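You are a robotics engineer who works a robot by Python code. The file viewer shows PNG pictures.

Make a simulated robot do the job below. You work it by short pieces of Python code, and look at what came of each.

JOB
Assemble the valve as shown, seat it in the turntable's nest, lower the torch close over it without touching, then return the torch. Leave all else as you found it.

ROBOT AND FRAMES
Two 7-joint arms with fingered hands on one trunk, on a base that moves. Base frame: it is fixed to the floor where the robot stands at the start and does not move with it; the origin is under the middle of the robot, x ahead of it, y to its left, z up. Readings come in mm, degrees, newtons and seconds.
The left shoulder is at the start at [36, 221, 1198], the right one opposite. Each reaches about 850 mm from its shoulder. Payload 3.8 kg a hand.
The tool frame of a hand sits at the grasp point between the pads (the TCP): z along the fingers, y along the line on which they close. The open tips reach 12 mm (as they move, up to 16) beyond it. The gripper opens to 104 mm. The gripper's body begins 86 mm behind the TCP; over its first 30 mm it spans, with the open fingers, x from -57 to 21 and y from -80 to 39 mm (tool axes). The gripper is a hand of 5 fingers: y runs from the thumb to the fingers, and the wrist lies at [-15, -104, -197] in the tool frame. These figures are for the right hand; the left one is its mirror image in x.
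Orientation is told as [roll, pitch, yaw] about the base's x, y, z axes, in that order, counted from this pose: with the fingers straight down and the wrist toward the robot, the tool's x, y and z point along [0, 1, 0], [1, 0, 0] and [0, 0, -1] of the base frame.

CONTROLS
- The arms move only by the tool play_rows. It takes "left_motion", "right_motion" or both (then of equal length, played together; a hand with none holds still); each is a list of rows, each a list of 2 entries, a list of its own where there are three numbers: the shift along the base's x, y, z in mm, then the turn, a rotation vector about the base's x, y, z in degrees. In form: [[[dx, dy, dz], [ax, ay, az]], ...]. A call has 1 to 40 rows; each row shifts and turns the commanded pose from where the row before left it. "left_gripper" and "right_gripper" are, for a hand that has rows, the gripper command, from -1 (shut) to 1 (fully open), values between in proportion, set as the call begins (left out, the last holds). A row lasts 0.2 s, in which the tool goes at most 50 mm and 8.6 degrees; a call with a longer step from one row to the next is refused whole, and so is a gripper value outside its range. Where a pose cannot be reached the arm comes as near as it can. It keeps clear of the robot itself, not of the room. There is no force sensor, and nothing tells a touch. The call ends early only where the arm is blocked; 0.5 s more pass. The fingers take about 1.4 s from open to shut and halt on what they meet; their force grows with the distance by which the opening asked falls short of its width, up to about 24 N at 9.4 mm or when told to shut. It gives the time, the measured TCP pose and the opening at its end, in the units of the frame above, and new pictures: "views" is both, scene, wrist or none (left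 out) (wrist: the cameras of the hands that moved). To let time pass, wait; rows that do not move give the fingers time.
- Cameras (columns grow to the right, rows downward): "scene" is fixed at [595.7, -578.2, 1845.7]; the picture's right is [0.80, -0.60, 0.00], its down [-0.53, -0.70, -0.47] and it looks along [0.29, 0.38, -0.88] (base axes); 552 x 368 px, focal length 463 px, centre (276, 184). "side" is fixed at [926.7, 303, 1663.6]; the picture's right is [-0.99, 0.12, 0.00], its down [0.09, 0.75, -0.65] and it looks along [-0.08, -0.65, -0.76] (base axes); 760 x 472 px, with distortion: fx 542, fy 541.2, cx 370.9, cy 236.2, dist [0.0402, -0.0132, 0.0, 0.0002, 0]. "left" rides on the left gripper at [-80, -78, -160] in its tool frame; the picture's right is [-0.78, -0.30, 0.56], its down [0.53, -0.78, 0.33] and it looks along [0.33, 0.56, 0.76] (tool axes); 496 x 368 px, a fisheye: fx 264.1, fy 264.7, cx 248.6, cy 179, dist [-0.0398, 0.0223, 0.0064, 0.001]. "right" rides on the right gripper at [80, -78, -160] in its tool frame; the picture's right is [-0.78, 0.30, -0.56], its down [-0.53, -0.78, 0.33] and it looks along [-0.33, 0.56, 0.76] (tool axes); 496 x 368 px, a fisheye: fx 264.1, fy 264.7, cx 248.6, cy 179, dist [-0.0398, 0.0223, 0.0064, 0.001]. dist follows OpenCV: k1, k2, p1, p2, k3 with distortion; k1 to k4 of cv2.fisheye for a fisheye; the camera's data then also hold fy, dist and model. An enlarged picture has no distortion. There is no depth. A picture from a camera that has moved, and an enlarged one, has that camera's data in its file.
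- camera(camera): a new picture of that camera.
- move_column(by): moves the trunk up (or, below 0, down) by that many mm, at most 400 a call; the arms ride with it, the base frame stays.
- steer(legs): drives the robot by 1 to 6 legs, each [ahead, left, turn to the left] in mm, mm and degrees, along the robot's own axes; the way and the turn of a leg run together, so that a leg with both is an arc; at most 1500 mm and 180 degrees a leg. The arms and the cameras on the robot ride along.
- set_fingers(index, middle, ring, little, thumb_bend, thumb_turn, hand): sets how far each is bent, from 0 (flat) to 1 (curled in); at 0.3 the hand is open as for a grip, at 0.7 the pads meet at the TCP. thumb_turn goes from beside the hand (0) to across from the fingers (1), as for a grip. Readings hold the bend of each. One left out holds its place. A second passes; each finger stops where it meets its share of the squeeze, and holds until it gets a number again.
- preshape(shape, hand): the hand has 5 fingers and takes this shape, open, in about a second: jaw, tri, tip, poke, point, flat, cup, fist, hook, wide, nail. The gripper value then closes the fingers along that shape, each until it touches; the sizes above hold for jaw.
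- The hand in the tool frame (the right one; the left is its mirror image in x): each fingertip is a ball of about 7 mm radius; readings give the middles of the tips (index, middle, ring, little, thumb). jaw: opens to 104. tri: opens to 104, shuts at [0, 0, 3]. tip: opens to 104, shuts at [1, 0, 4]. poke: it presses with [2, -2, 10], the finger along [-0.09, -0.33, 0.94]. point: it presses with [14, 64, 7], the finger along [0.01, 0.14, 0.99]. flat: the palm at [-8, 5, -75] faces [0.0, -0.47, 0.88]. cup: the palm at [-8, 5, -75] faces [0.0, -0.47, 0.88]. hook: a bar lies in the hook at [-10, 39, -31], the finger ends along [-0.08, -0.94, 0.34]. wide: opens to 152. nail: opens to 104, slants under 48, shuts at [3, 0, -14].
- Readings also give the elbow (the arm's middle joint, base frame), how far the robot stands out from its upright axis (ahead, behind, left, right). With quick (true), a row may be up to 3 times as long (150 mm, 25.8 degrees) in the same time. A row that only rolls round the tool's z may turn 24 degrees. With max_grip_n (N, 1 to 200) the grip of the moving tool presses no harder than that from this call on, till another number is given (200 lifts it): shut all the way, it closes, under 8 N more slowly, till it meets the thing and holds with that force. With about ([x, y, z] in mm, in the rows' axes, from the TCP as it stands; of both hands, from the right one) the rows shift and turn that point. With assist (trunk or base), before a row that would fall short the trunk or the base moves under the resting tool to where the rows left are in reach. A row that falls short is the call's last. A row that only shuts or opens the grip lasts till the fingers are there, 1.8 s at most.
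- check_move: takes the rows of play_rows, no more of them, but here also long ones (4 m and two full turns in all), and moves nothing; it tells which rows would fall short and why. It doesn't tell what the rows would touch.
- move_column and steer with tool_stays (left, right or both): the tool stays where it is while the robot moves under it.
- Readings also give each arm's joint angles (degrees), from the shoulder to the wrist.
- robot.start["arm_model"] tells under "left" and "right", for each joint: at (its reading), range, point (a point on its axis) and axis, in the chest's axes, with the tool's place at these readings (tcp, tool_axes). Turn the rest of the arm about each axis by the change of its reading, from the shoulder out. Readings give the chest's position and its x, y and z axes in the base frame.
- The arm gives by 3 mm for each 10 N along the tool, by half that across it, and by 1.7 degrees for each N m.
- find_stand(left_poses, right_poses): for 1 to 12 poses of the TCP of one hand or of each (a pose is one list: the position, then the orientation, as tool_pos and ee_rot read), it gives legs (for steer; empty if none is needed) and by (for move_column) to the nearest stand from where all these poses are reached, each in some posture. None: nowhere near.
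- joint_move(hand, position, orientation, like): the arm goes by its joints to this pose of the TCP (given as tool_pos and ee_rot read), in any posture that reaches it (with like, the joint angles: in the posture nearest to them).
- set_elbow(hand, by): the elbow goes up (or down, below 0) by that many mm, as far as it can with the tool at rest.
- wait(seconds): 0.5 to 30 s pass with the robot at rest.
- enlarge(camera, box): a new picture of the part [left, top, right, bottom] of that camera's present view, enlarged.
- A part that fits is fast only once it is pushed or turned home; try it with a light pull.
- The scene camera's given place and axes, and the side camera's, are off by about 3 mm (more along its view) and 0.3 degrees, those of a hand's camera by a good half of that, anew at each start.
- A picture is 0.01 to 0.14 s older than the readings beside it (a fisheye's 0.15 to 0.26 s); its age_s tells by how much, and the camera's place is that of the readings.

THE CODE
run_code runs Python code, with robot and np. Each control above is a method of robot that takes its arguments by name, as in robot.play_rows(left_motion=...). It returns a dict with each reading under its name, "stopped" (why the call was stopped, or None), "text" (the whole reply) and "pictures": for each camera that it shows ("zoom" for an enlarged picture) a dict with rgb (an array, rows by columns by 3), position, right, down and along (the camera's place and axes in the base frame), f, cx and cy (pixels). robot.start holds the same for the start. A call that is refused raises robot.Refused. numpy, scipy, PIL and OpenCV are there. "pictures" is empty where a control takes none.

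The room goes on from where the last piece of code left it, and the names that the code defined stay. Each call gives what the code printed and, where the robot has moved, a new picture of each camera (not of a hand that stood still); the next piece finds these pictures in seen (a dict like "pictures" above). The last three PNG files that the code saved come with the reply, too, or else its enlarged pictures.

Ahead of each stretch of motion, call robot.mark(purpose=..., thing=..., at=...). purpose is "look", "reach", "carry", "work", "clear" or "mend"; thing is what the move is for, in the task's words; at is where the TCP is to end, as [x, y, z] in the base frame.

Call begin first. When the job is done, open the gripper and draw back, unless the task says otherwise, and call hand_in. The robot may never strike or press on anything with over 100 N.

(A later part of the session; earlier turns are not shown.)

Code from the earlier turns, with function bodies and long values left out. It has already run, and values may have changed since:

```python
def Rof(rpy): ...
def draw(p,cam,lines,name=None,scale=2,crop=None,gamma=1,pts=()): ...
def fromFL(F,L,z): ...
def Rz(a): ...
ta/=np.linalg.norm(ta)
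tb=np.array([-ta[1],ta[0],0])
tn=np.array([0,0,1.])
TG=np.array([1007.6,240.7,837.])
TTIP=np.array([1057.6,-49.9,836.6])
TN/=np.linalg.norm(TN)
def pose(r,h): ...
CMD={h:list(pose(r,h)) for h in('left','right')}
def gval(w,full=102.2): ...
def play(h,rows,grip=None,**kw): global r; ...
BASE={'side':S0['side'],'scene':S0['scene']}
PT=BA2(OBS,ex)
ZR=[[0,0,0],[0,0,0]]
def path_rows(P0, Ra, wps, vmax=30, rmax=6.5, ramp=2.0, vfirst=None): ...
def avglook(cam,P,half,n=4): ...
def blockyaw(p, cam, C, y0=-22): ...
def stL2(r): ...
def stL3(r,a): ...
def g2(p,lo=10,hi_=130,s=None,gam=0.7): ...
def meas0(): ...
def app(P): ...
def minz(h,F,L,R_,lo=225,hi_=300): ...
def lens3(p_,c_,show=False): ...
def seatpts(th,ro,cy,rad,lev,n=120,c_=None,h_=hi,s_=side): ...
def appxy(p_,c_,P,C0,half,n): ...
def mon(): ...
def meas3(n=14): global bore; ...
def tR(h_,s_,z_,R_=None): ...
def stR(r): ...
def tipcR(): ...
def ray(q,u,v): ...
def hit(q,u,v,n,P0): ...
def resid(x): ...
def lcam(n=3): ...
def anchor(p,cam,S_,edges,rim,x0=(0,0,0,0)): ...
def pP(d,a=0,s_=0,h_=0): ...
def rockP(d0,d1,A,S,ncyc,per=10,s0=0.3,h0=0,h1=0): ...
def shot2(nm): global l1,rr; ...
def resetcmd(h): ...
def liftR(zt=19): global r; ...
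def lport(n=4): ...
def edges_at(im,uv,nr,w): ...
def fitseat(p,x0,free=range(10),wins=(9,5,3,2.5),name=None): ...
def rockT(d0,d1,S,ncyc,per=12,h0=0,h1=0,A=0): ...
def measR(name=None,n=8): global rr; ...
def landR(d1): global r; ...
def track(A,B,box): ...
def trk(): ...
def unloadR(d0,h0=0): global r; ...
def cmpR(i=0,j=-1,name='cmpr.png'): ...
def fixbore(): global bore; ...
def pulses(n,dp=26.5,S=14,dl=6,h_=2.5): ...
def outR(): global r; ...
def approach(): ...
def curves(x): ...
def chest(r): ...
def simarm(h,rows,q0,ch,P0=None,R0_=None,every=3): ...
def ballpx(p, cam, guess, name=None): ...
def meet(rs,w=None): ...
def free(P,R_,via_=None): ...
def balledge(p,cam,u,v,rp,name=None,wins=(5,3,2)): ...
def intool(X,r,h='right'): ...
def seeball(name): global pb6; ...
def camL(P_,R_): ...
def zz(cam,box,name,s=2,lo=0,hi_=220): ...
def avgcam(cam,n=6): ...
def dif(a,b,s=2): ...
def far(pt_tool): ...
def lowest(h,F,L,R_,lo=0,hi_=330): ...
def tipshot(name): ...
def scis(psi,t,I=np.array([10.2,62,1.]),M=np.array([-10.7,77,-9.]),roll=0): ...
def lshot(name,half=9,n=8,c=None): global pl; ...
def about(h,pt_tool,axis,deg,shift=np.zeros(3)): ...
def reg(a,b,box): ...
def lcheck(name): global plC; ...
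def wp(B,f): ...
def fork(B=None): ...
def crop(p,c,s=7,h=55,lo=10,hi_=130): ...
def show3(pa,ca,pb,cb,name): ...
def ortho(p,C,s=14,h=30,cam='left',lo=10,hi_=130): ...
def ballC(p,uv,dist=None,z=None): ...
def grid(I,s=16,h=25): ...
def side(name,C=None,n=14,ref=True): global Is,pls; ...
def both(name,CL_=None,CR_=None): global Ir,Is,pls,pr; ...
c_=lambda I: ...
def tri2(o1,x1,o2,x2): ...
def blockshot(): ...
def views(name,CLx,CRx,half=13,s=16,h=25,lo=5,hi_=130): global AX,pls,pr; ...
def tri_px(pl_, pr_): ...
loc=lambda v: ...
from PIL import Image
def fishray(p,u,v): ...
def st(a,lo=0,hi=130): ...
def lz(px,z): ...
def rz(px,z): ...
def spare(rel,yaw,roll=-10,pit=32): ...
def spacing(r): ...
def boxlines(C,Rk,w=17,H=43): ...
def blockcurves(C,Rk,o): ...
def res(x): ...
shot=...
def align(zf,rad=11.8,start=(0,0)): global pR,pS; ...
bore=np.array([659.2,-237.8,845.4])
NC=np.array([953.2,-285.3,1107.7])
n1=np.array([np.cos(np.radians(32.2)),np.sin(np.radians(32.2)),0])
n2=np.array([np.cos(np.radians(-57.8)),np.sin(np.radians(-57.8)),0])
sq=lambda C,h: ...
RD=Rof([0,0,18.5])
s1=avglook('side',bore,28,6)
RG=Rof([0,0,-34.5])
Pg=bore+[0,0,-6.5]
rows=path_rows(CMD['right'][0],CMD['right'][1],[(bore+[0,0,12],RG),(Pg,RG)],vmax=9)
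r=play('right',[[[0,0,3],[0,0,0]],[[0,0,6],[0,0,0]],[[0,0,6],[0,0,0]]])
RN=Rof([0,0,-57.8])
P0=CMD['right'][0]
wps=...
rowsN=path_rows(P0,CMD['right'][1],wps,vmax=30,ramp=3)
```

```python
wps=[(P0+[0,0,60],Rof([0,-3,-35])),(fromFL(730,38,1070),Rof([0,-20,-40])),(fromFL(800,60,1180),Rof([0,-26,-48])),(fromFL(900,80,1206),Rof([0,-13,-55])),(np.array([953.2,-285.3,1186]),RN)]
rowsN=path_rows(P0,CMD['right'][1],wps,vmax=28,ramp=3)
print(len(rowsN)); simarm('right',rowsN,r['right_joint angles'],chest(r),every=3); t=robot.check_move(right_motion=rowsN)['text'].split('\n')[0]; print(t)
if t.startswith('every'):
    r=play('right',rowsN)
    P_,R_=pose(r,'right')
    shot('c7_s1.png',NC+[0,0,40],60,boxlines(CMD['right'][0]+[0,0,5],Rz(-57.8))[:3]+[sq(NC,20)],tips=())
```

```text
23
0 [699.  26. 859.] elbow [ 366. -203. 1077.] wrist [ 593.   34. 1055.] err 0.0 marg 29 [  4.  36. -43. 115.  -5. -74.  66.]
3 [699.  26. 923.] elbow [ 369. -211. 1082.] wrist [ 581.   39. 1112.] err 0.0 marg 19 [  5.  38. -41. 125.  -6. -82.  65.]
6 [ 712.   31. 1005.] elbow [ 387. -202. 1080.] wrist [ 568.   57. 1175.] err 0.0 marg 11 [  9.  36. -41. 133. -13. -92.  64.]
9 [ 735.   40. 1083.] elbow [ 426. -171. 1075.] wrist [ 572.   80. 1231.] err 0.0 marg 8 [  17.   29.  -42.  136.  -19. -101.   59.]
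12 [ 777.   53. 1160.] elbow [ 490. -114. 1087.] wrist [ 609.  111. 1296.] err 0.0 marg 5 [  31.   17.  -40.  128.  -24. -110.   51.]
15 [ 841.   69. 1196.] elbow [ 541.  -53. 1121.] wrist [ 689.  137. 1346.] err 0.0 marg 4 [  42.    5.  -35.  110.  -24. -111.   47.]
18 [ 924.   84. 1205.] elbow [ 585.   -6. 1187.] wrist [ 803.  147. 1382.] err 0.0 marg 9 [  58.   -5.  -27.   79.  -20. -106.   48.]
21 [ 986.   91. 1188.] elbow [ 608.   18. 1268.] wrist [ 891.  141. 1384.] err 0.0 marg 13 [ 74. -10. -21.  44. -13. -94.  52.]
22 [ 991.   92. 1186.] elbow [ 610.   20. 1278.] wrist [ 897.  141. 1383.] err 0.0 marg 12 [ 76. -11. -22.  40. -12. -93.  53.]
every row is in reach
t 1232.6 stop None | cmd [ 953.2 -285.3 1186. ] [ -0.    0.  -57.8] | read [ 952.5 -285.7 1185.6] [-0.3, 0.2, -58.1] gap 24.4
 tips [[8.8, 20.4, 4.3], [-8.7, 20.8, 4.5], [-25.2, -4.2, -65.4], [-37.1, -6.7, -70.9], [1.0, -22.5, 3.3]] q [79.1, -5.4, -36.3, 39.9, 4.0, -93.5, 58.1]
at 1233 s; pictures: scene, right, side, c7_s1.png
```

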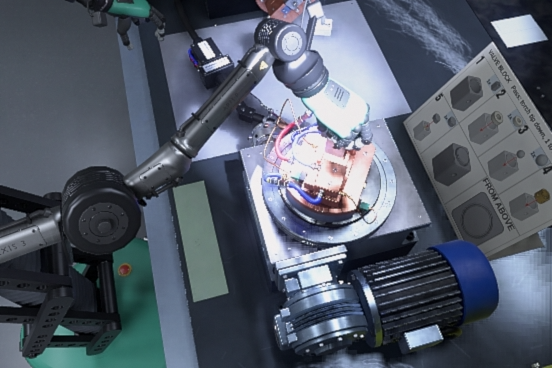

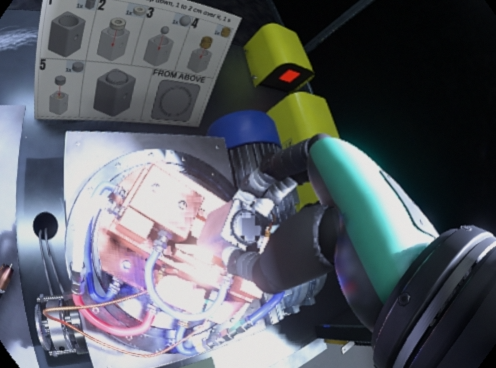

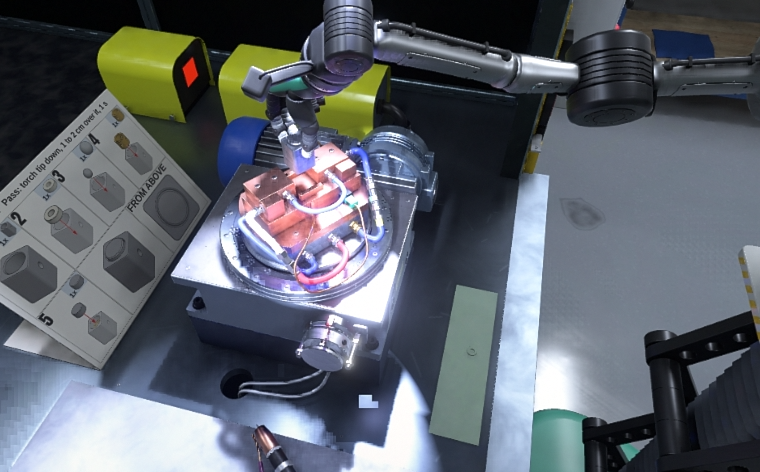

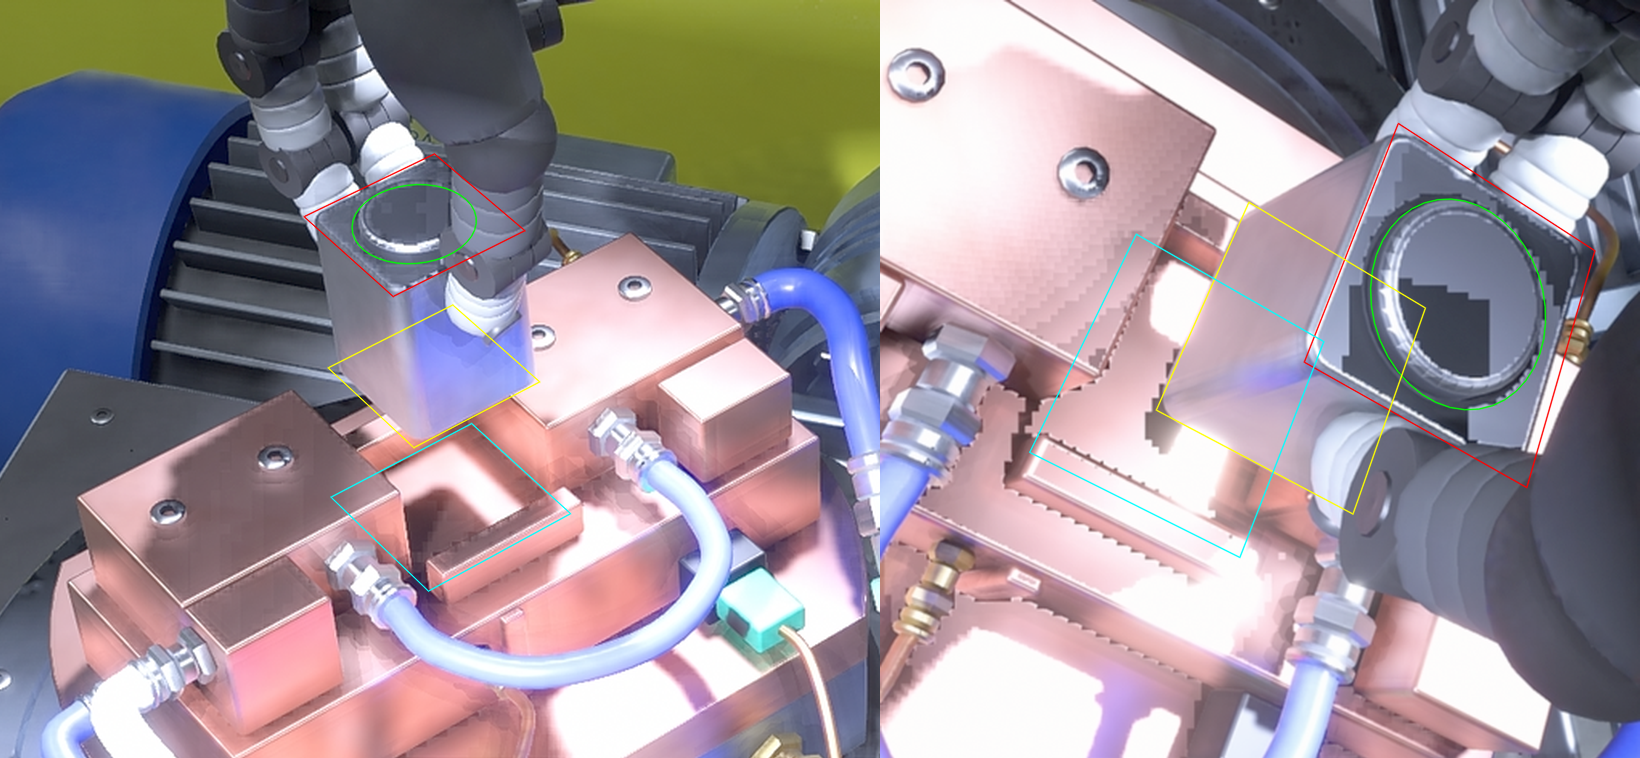

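```python
def NP(u,v,z): return NC*[1,1,0]+u*n1+v*n2+[0,0,z]
def NU(P): d=np.array(P)-NC; return np.round([d@n1,d@n2,P[2]],1)
pa=avglook('side',NC+[0,0,25],42,5); pb=avglook('right',NC+[0,0,25],50,5); pc=avglook('scene',NC+[0,0,25],50,5)
L=[np.array([NP(20,-22,1134),NP(20,22,1134)]),np.array([NP(-20,-22,1130),NP(-20,22,1130)]),np.array([NP(-20,20,1117.2),NP(20,20,1117.2)]),np.array([NP(-20,-20,1117.2),NP(20,-20,1117.2)])]
draw(pa,'side',L,'c7_t1.png',scale=2,gamma=1.2); draw(pb,'right',L,'c7_t2.png',scale=3,gamma=2.0); draw(pc,'scene',L+boxlines(CMD['right'][0]+[0,0,5],Rz(-57.8))[2:3],'c7_t3.png',scale=2.5,gamma=1.5)
print(pa['rgb'].shape,pb['rgb'].shape,pc['rgb'].shape)
```

```text
(473, 760, 3) (496, 496, 3) (368, 552, 3)
at 1233 s; pictures: c7_t1.png, c7_t2.png, c7_t3.png
```

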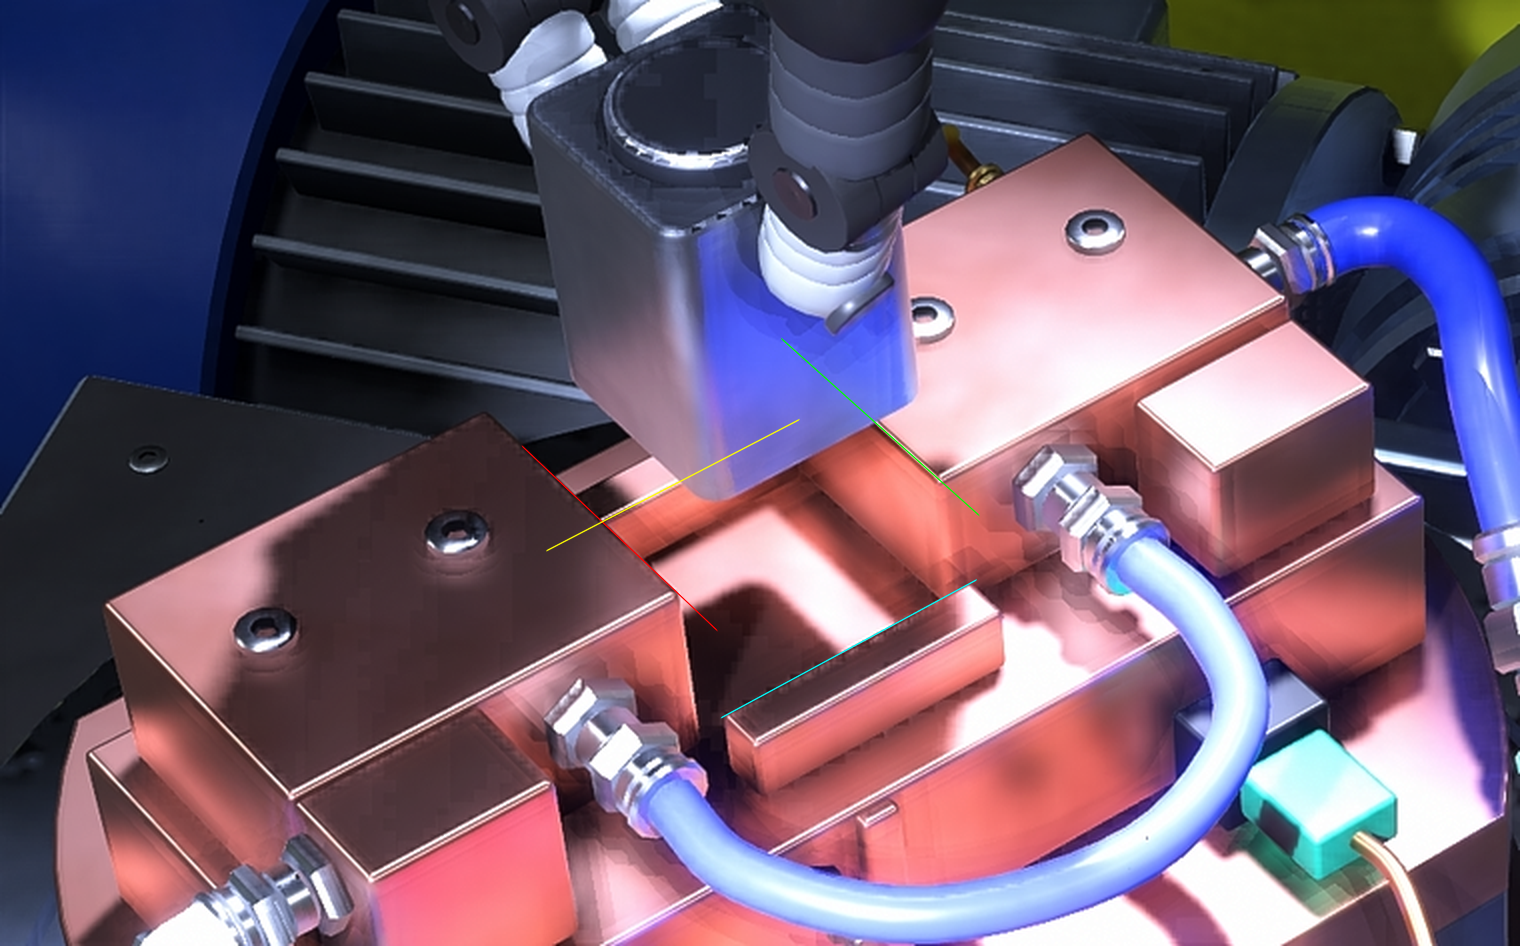

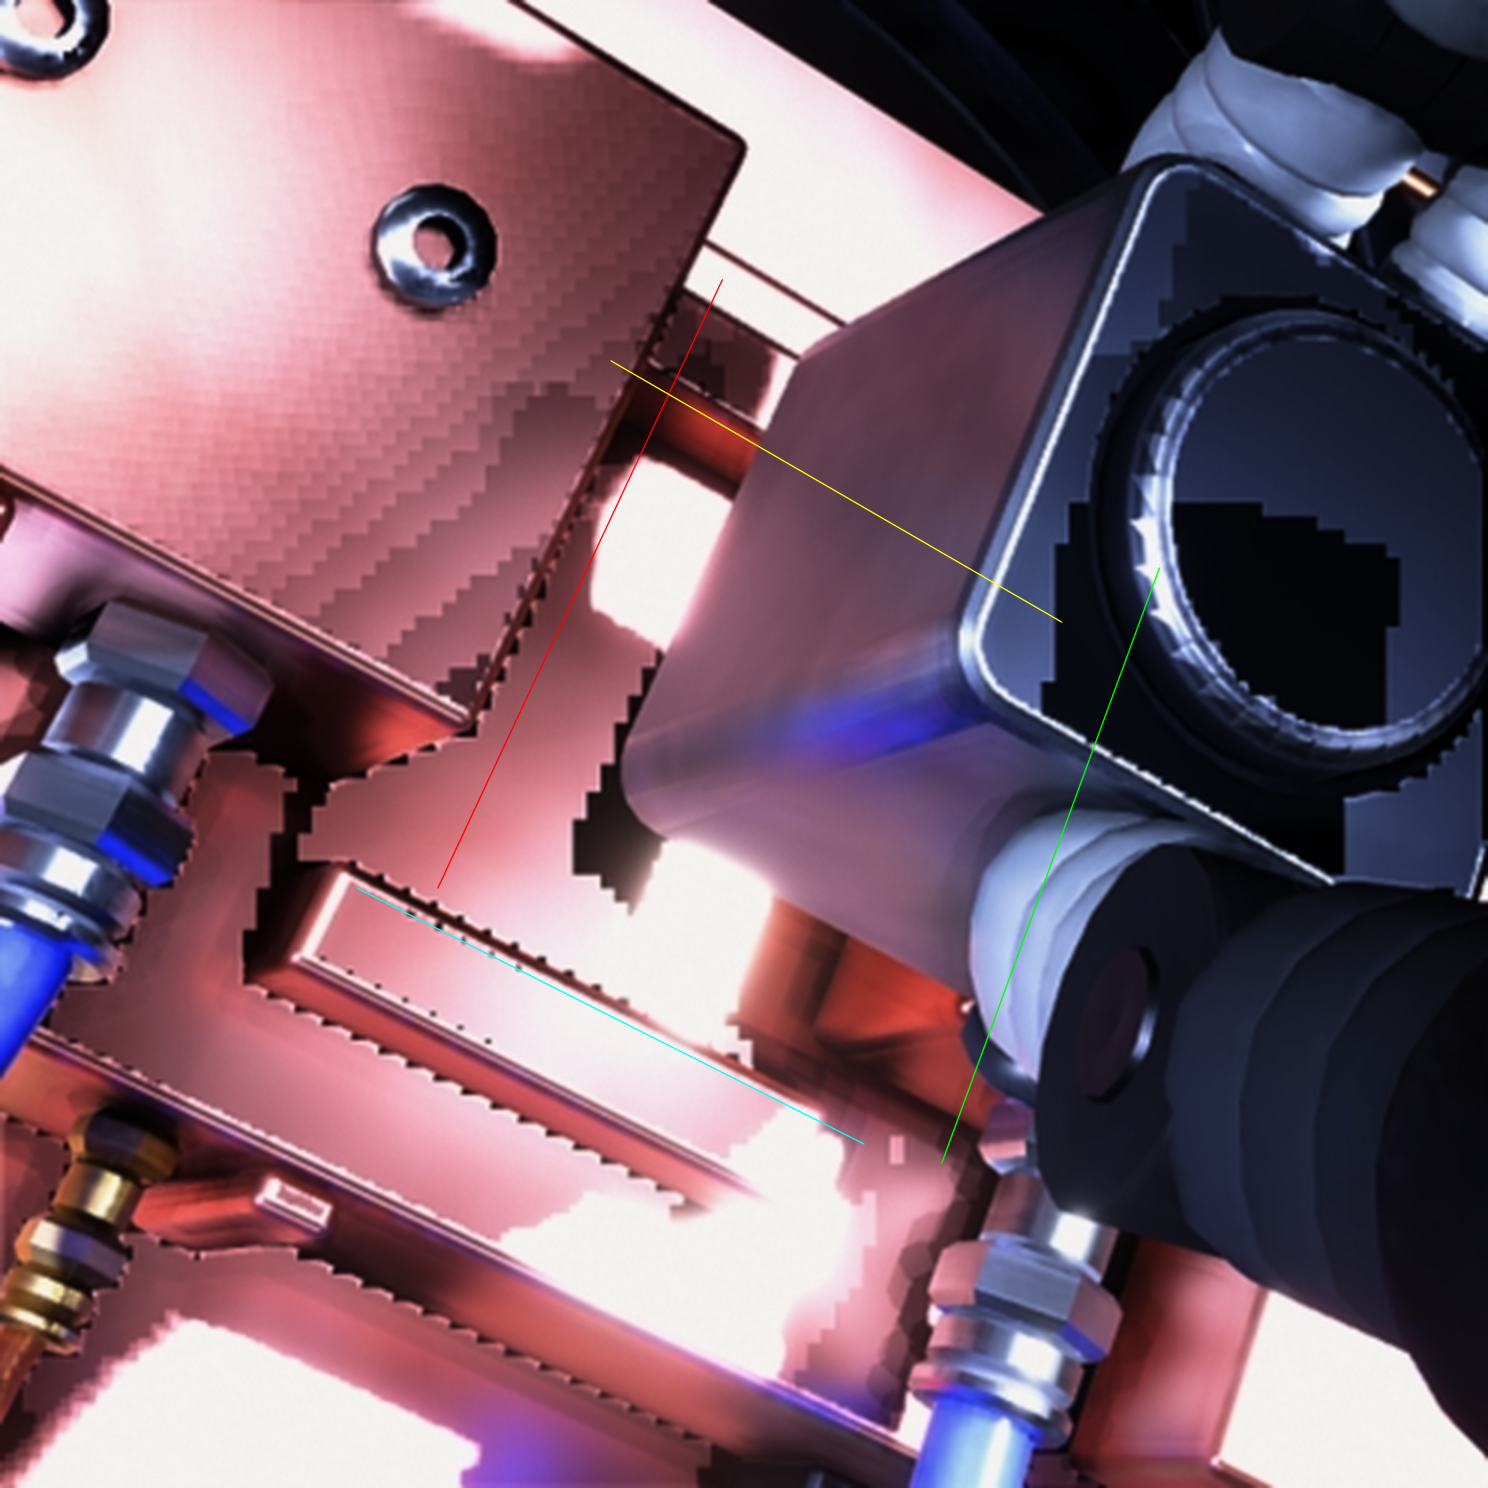

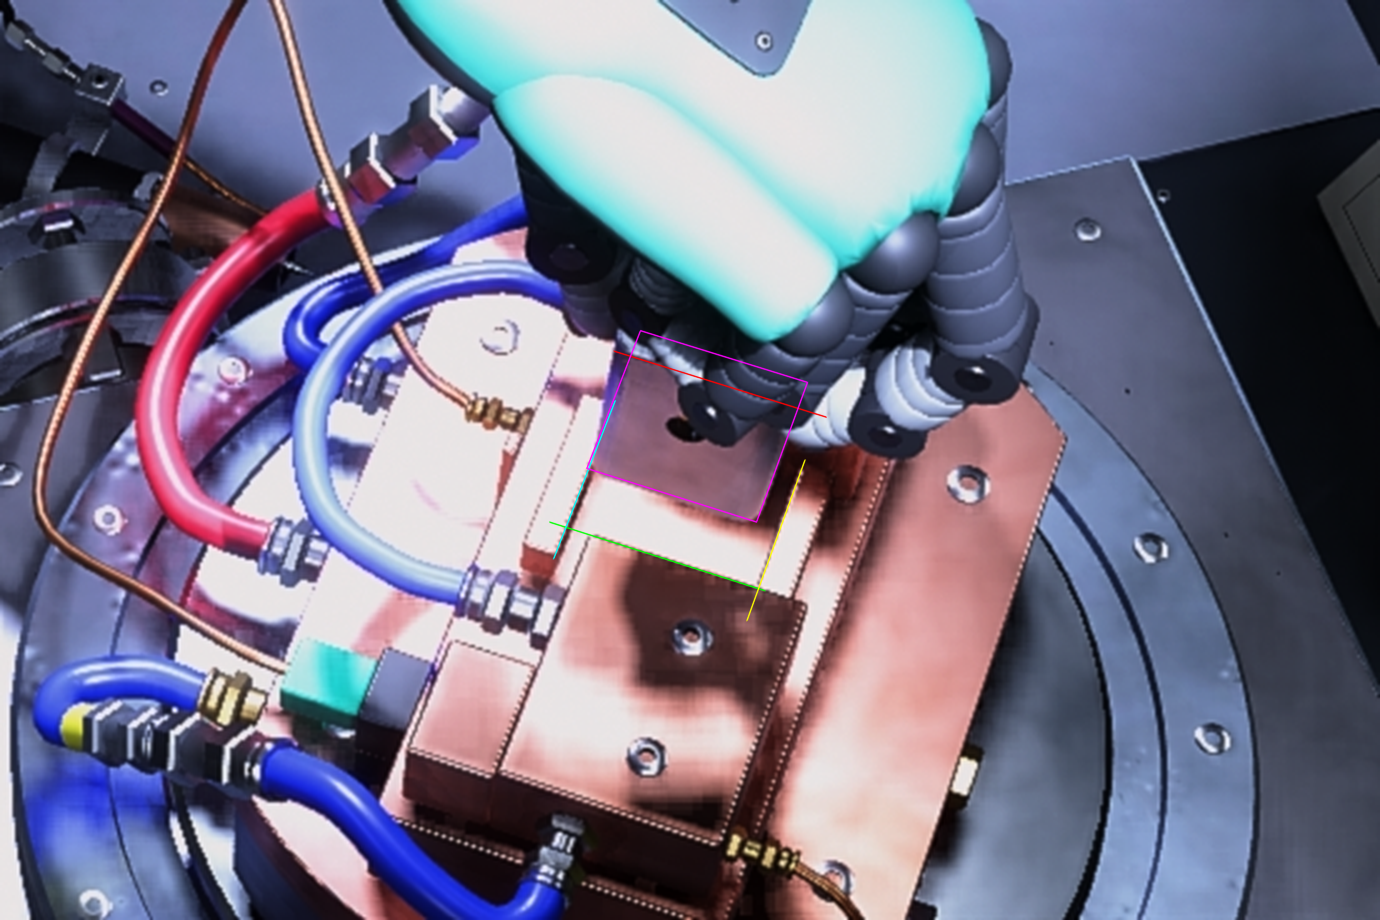

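```python
rows=path_rows(CMD['right'][0],RN,[(NP(0.2,0.3,1150),RN)],vmax=6)
r=play('right',rows)
shot('c7_s2.png',NC+[0,0,25],42,boxlines(CMD['right'][0]+[0,0,5],Rz(-57.8))[:3]+[sq(NC,20)],tips=(),cams=('side','scene'))
```

```text
t 1235.3 stop None | cmd [ 953.53 -285.45 1150.  ] [ -0.    0.  -57.8] | read [ 953.6 -285.4 1149. ] [-0.3, 0.1, -58.0] gap 24.4
 tips [[8.8, 20.4, 4.3], [-8.7, 20.8, 4.5], [-25.2, -4.2, -65.4], [-37.1, -6.7, -70.9], [1.0, -22.5, 3.3]] q [78.2, -1.3, -48.9, 41.6, 15.2, -90.6, 64.0]
at 1235 s; pictures: scene, right, side, c7_s2.png
```

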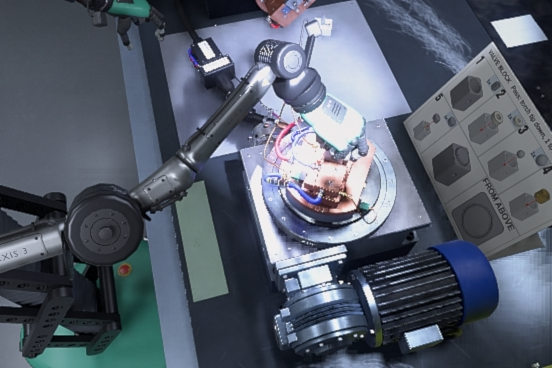

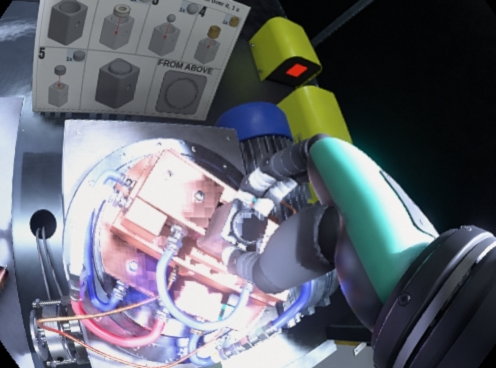

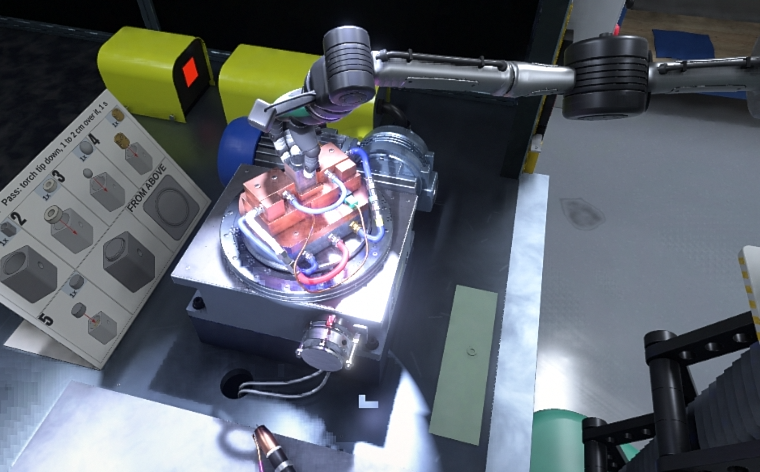

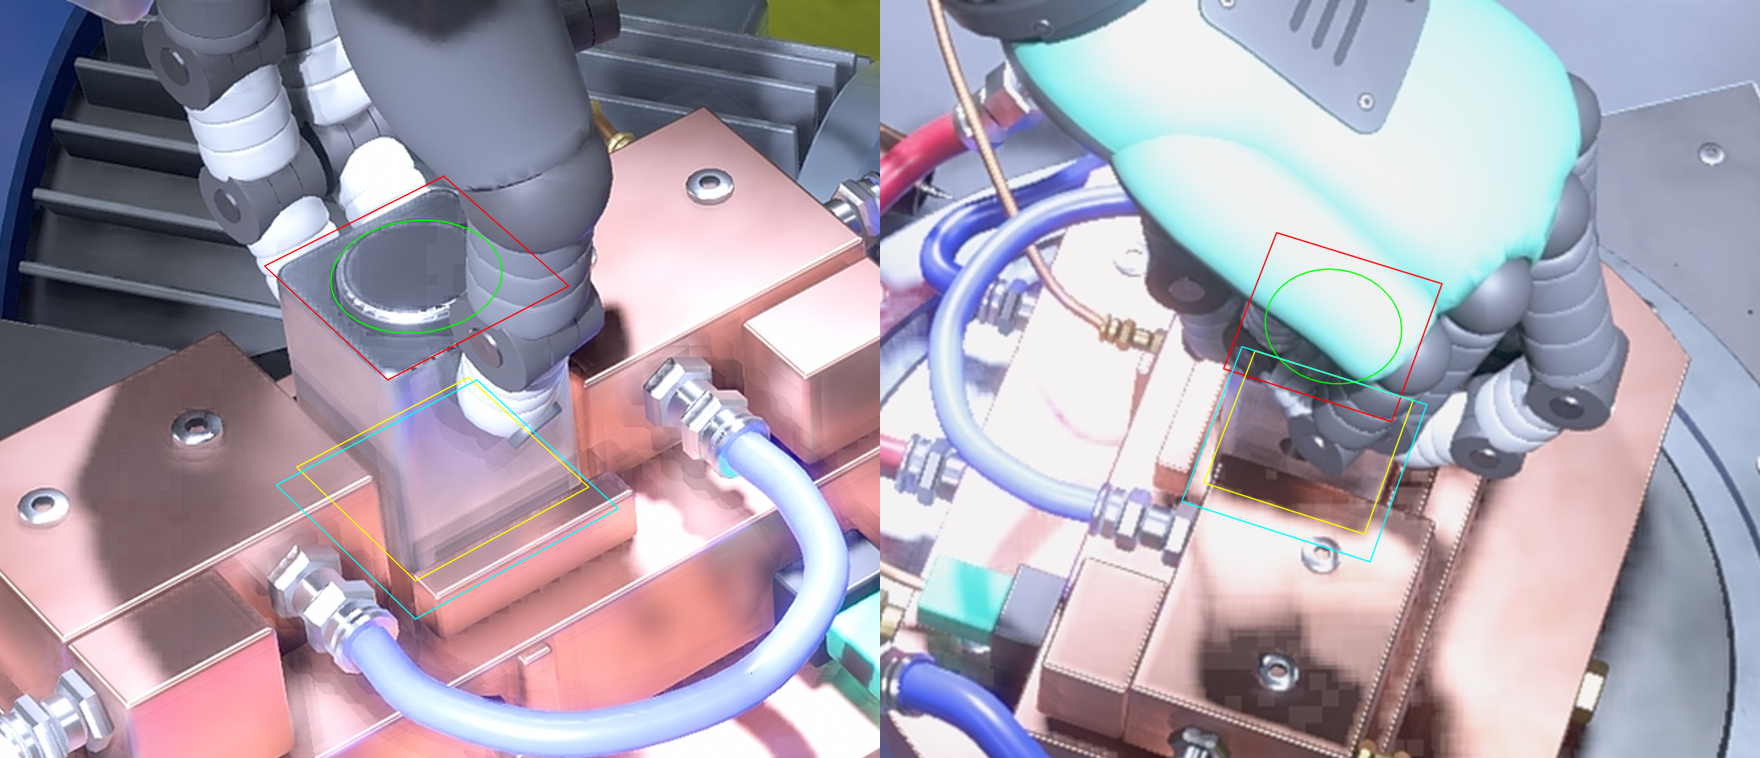

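```python
r=play('right',[[[0,0,-2.5],[0,0,0]],[[0,0,-2.5],[0,0,0]],[[0,0,-1.5],[0,0,0]]])
shot('c7_s3.png',NC+[0,0,25],42,boxlines(CMD['right'][0]+[0,0,5],Rz(-57.8))[:3]+[sq(NC,20)],tips=(),cams=('side','right'))
```

```text
t 1236.0 stop None | cmd [ 953.53 -285.45 1143.5 ] [ -0.    0.  -57.8] | read [ 952.6 -287.6 1145.5] [-0.2, -0.1, -57.9] gap 24.4
 tips [[8.8, 20.4, 4.3], [-8.7, 20.8, 4.5], [-25.2, -4.2, -65.4], [-37.1, -6.7, -70.9], [1.0, -22.5, 3.3]] q [77.8, -1.1, -48.9, 41.8, 15.0, -90.2, 64.2]
at 1236 s; pictures: scene, right, side, c7_s3.png
```

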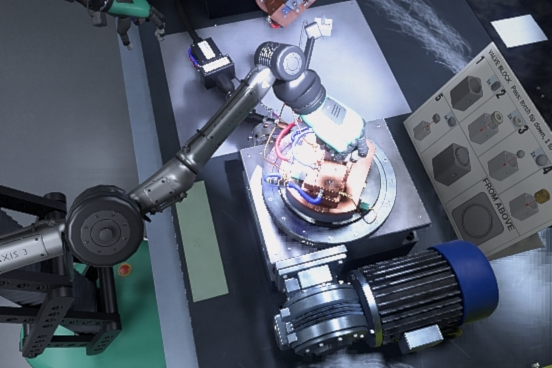

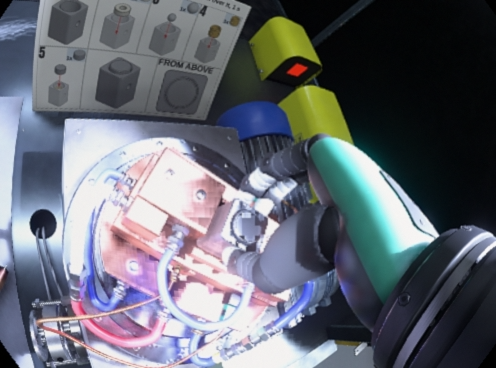

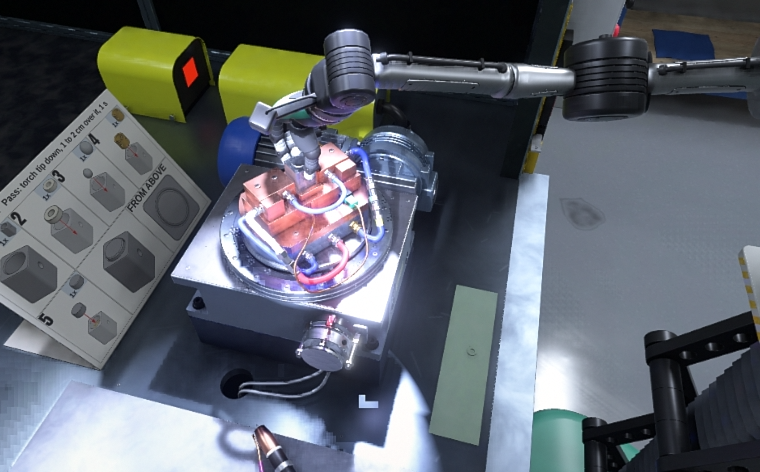

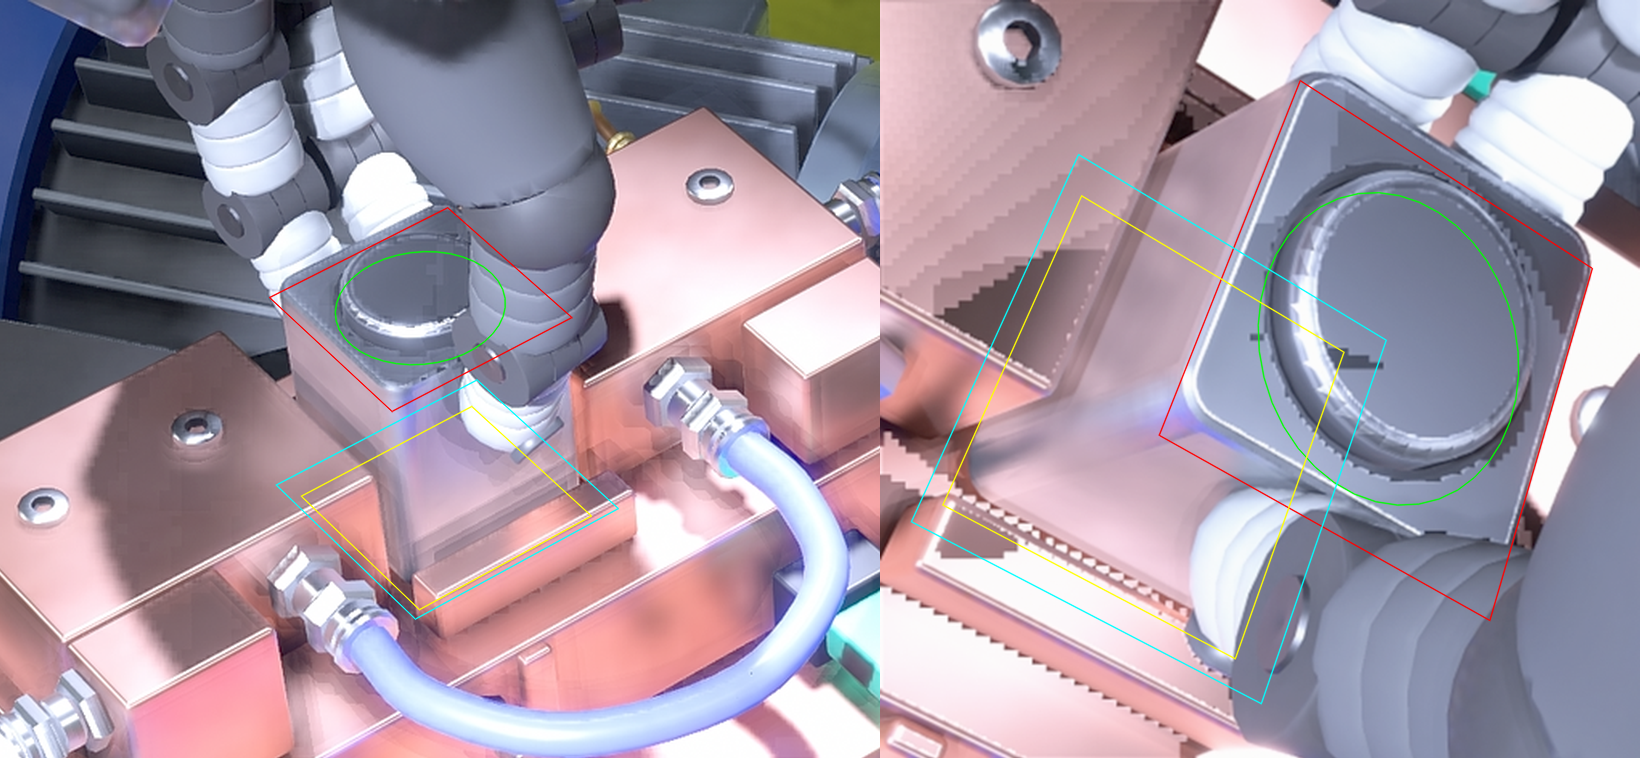

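```python
robot.mark(purpose="clear",thing="valve seated in the nest",at=[945,-278,1200])
r=play('right',[[[0,0,1.5],[0,0,0]],ZR,ZR],grip=gval(52))
rows=path_rows(CMD['right'][0],RN,[(CMD['right'][0]+[0,0,30],RN),(fromFL(960,84,1205),Rof([0,-5,-55]))],vmax=16)
r=play('right',rows)
VT=NP(0,0,1152)
shot('c7_s4.png',NC+[0,0,25],42,boxlines(VT,Rz(-57.8))[:3]+[sq(NC,20)],tips=(),cams=('side','right'))
```

```text
t 1237.1 stop None | cmd [ 953.53 -285.45 1145.  ] [ -0.    0.  -57.8] | read [ 952.  -286.2 1144.4] [-0.3, 0.1, -57.9] gap 46.5
 tips [[9.0, 32.2, 4.0], [-8.6, 33.0, 5.4], [-24.4, -6.1, -61.7], [-37.2, -7.5, -67.9], [-0.5, -33.4, 3.1]] q [77.7, -1.1, -48.9, 42.0, 15.0, -90.4, 64.3]
t 1239.0 stop None | cmd [ 921.76 -281.1  1205.  ] [ -0.  -5. -55.] | read [ 921.4 -280.3 1204.8] [-0.1, -5.0, -55.0] gap 52.8
 tips [[9.3, 34.0, 3.8], [-7.8, 34.6, 3.9], [-25.2, -7.6, -55.3], [-36.2, -7.6, -61.8], [-0.6, -35.6, 3.1]] q [76.5, 7.4, -50.7, 64.0, 16.3, -101.0, 64.4]
at 1239 s; pictures: scene, right, side, c7_s4.png
```

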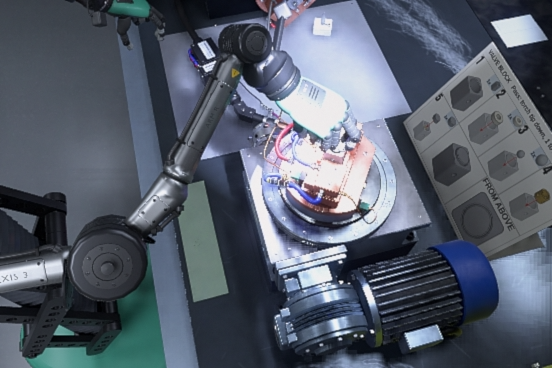

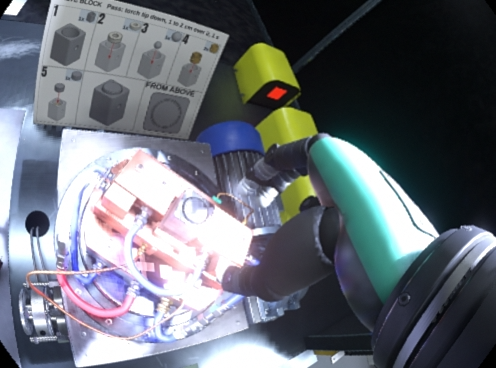

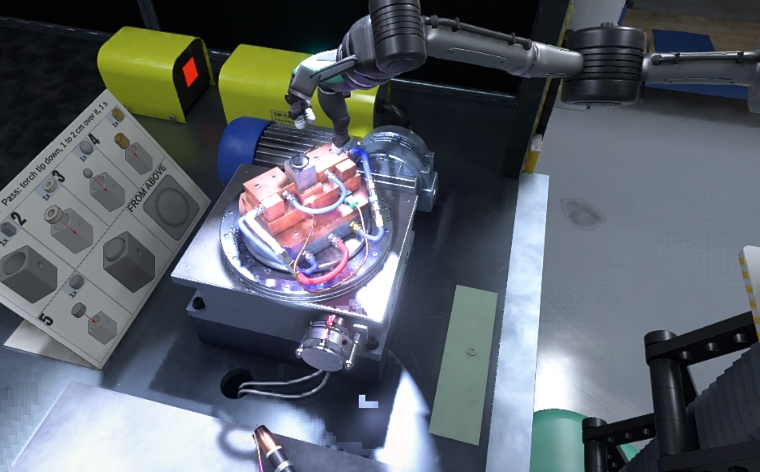

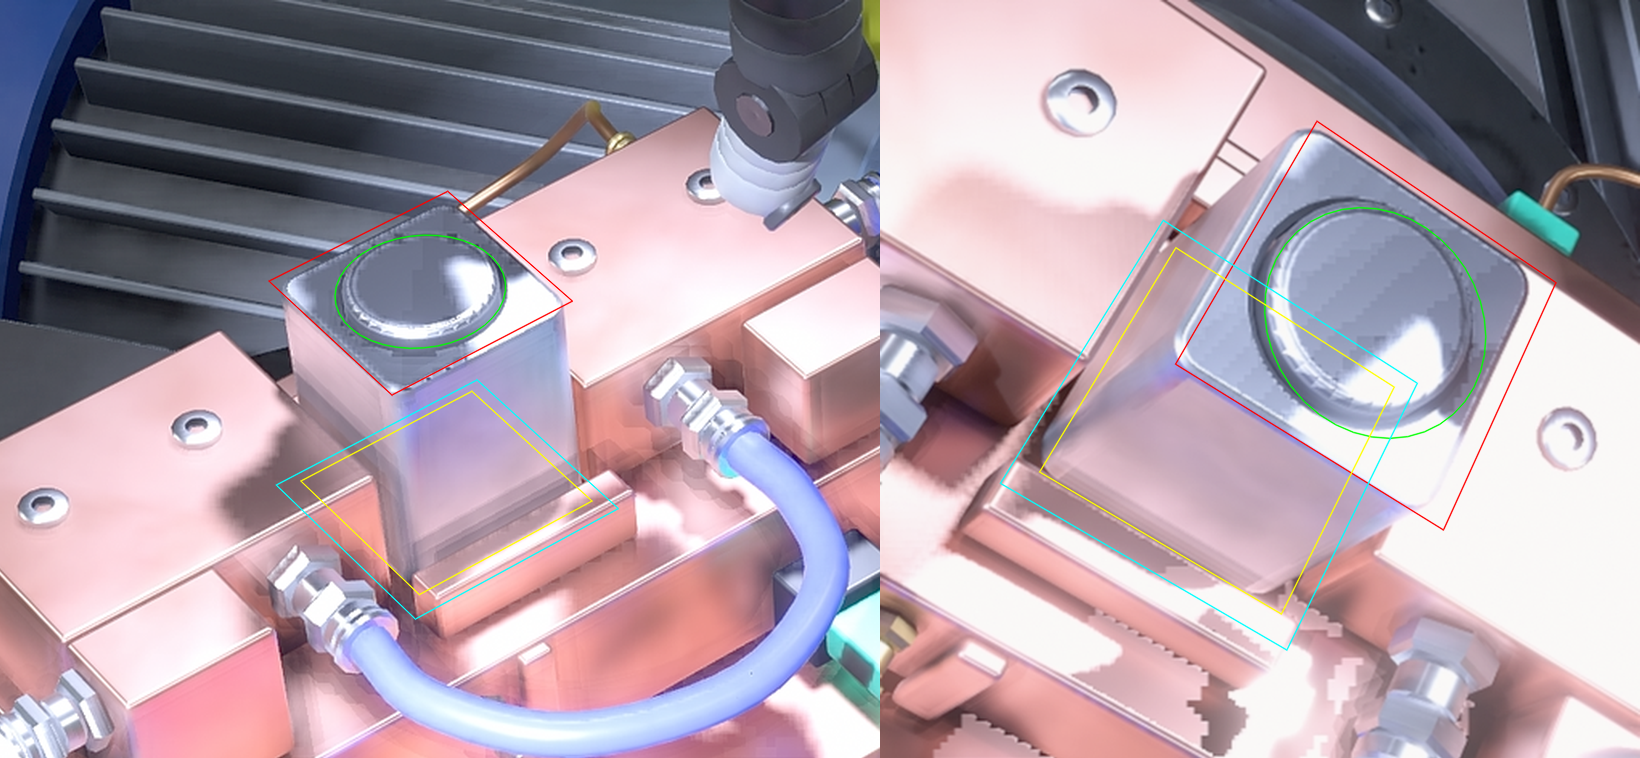

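```python
print('TG',TG,'TTIP',TTIP,'ta',ta,'tb',tb,'tn',tn,'TN',TN); print(PT)
pl=robot.camera(camera='left')['pictures']['left']
Image.fromarray(pl['rgb']).resize((992,736),Image.LANCZOS).save('c7_u0.png')
BASE['left']=pl if 'left' in BASE and False else BASE.get('left')
p1=avglook('left',TG+60*ta,230,4); 
Image.fromarray((255*(p1['rgb']/255.)**0.6).astype(np.uint8)).resize((1240,int(1240*p1['rgb'].shape[0]/p1['rgb'].shape[1])),Image.LANCZOS).save('c7_u1.png')
p2=avglook('scene',TG+20*ta,170,4)
Image.fromarray((255*(p2['rgb']/255.)**0.6).astype(np.uint8)).resize((1380,920),Image.LANCZOS).save('c7_u2.png')
```

```text
TG [1007.6  240.7  837. ] TTIP [1057.6  -49.9  836.6] ta [-0.15 -0.99  0.  ] tb [ 0.99 -0.15  0.  ] tn [0. 0. 1.] TN [ 0.49 -0.87  0.  ]
{'mat1': array([ 681.45, -290.94,  802.4 ]), 'mat2': array([ 607.64, -261.1 ,  802.38]), 'mat3': array([719.39,  16.65, 802.37]), 'mat4': array([793.63, -13.22, 802.48]), 'bore': array([ 652.3 , -238.27,  845.34]), 'ball': array([ 670.64, -179.39,  809.43]), 'seat': array([ 709.45, -145.5 ,  810.2 ]), 'cage': array([713.8 , -92.71, 819.61]), 'cap': array([728.16, -35.45, 814.23]), 'washer': array([ 688.51, -145.33,  804.32]), 'A_nf': array([ 962.68, -263.63, 1133.69]), 'A_ff': array([1010.33, -232.62, 1134.23]), 'A_na': array([ 986.26, -299.91, 1134.27]), 'A_fa': array([1033.99, -270.44, 1134.4 ]), 'B_na': array([ 952.23, -321.23, 1130.34]), 'B_nf': array([ 929.13, -284.45, 1129.98]), 'B_ff': array([ 881.45, -314.34, 1129.69]), 'B_fa': array([ 904.93, -351.89, 1129.9 ]), 's1': array([1013.83, -261.38, 1136.04]), 's2': array([ 990.23, -276.3 , 1135.76]), 's3': array([ 929.03, -314.4 , 1132.07]), 's4': array([ 905.24, -329.34, 1131.96]), 'r1_iA': array([ 958.71, -257.47, 1117.41]), 'r1_oA': array([ 955.71, -252.71, 1116.78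]), 'r1_iB': array([ 926.46, -277.93, 1117.59]), 'r1_oB': array([ 922.88, -272.94, 1117.27]), 'ttip': array([1059.8 ,  -48.86,  834.04]), 'ttL': array([ 860.31, -103.32,  802.89]), 'screw1': array([ 682.68, -115.83,  859.34]), 'f_i': array([ 734.96, -153.6 ,  836.71]), 'f_m': array([ 724.9 , -167.56,  836.87]), 'f_t': array([ 685.99, -128.93,  837.56]), 'b1': array([966.29, 232.59, 867.05]), 'b2': array([1047.41,  220.78,  867.21]), 'b3': array([997.62, 343.99, 865.17]), 'b4': array([1048.76,  336.29,  865.28])}
at 1239 s; pictures: c7_u0.png, c7_u1.png, c7_u2.png
```

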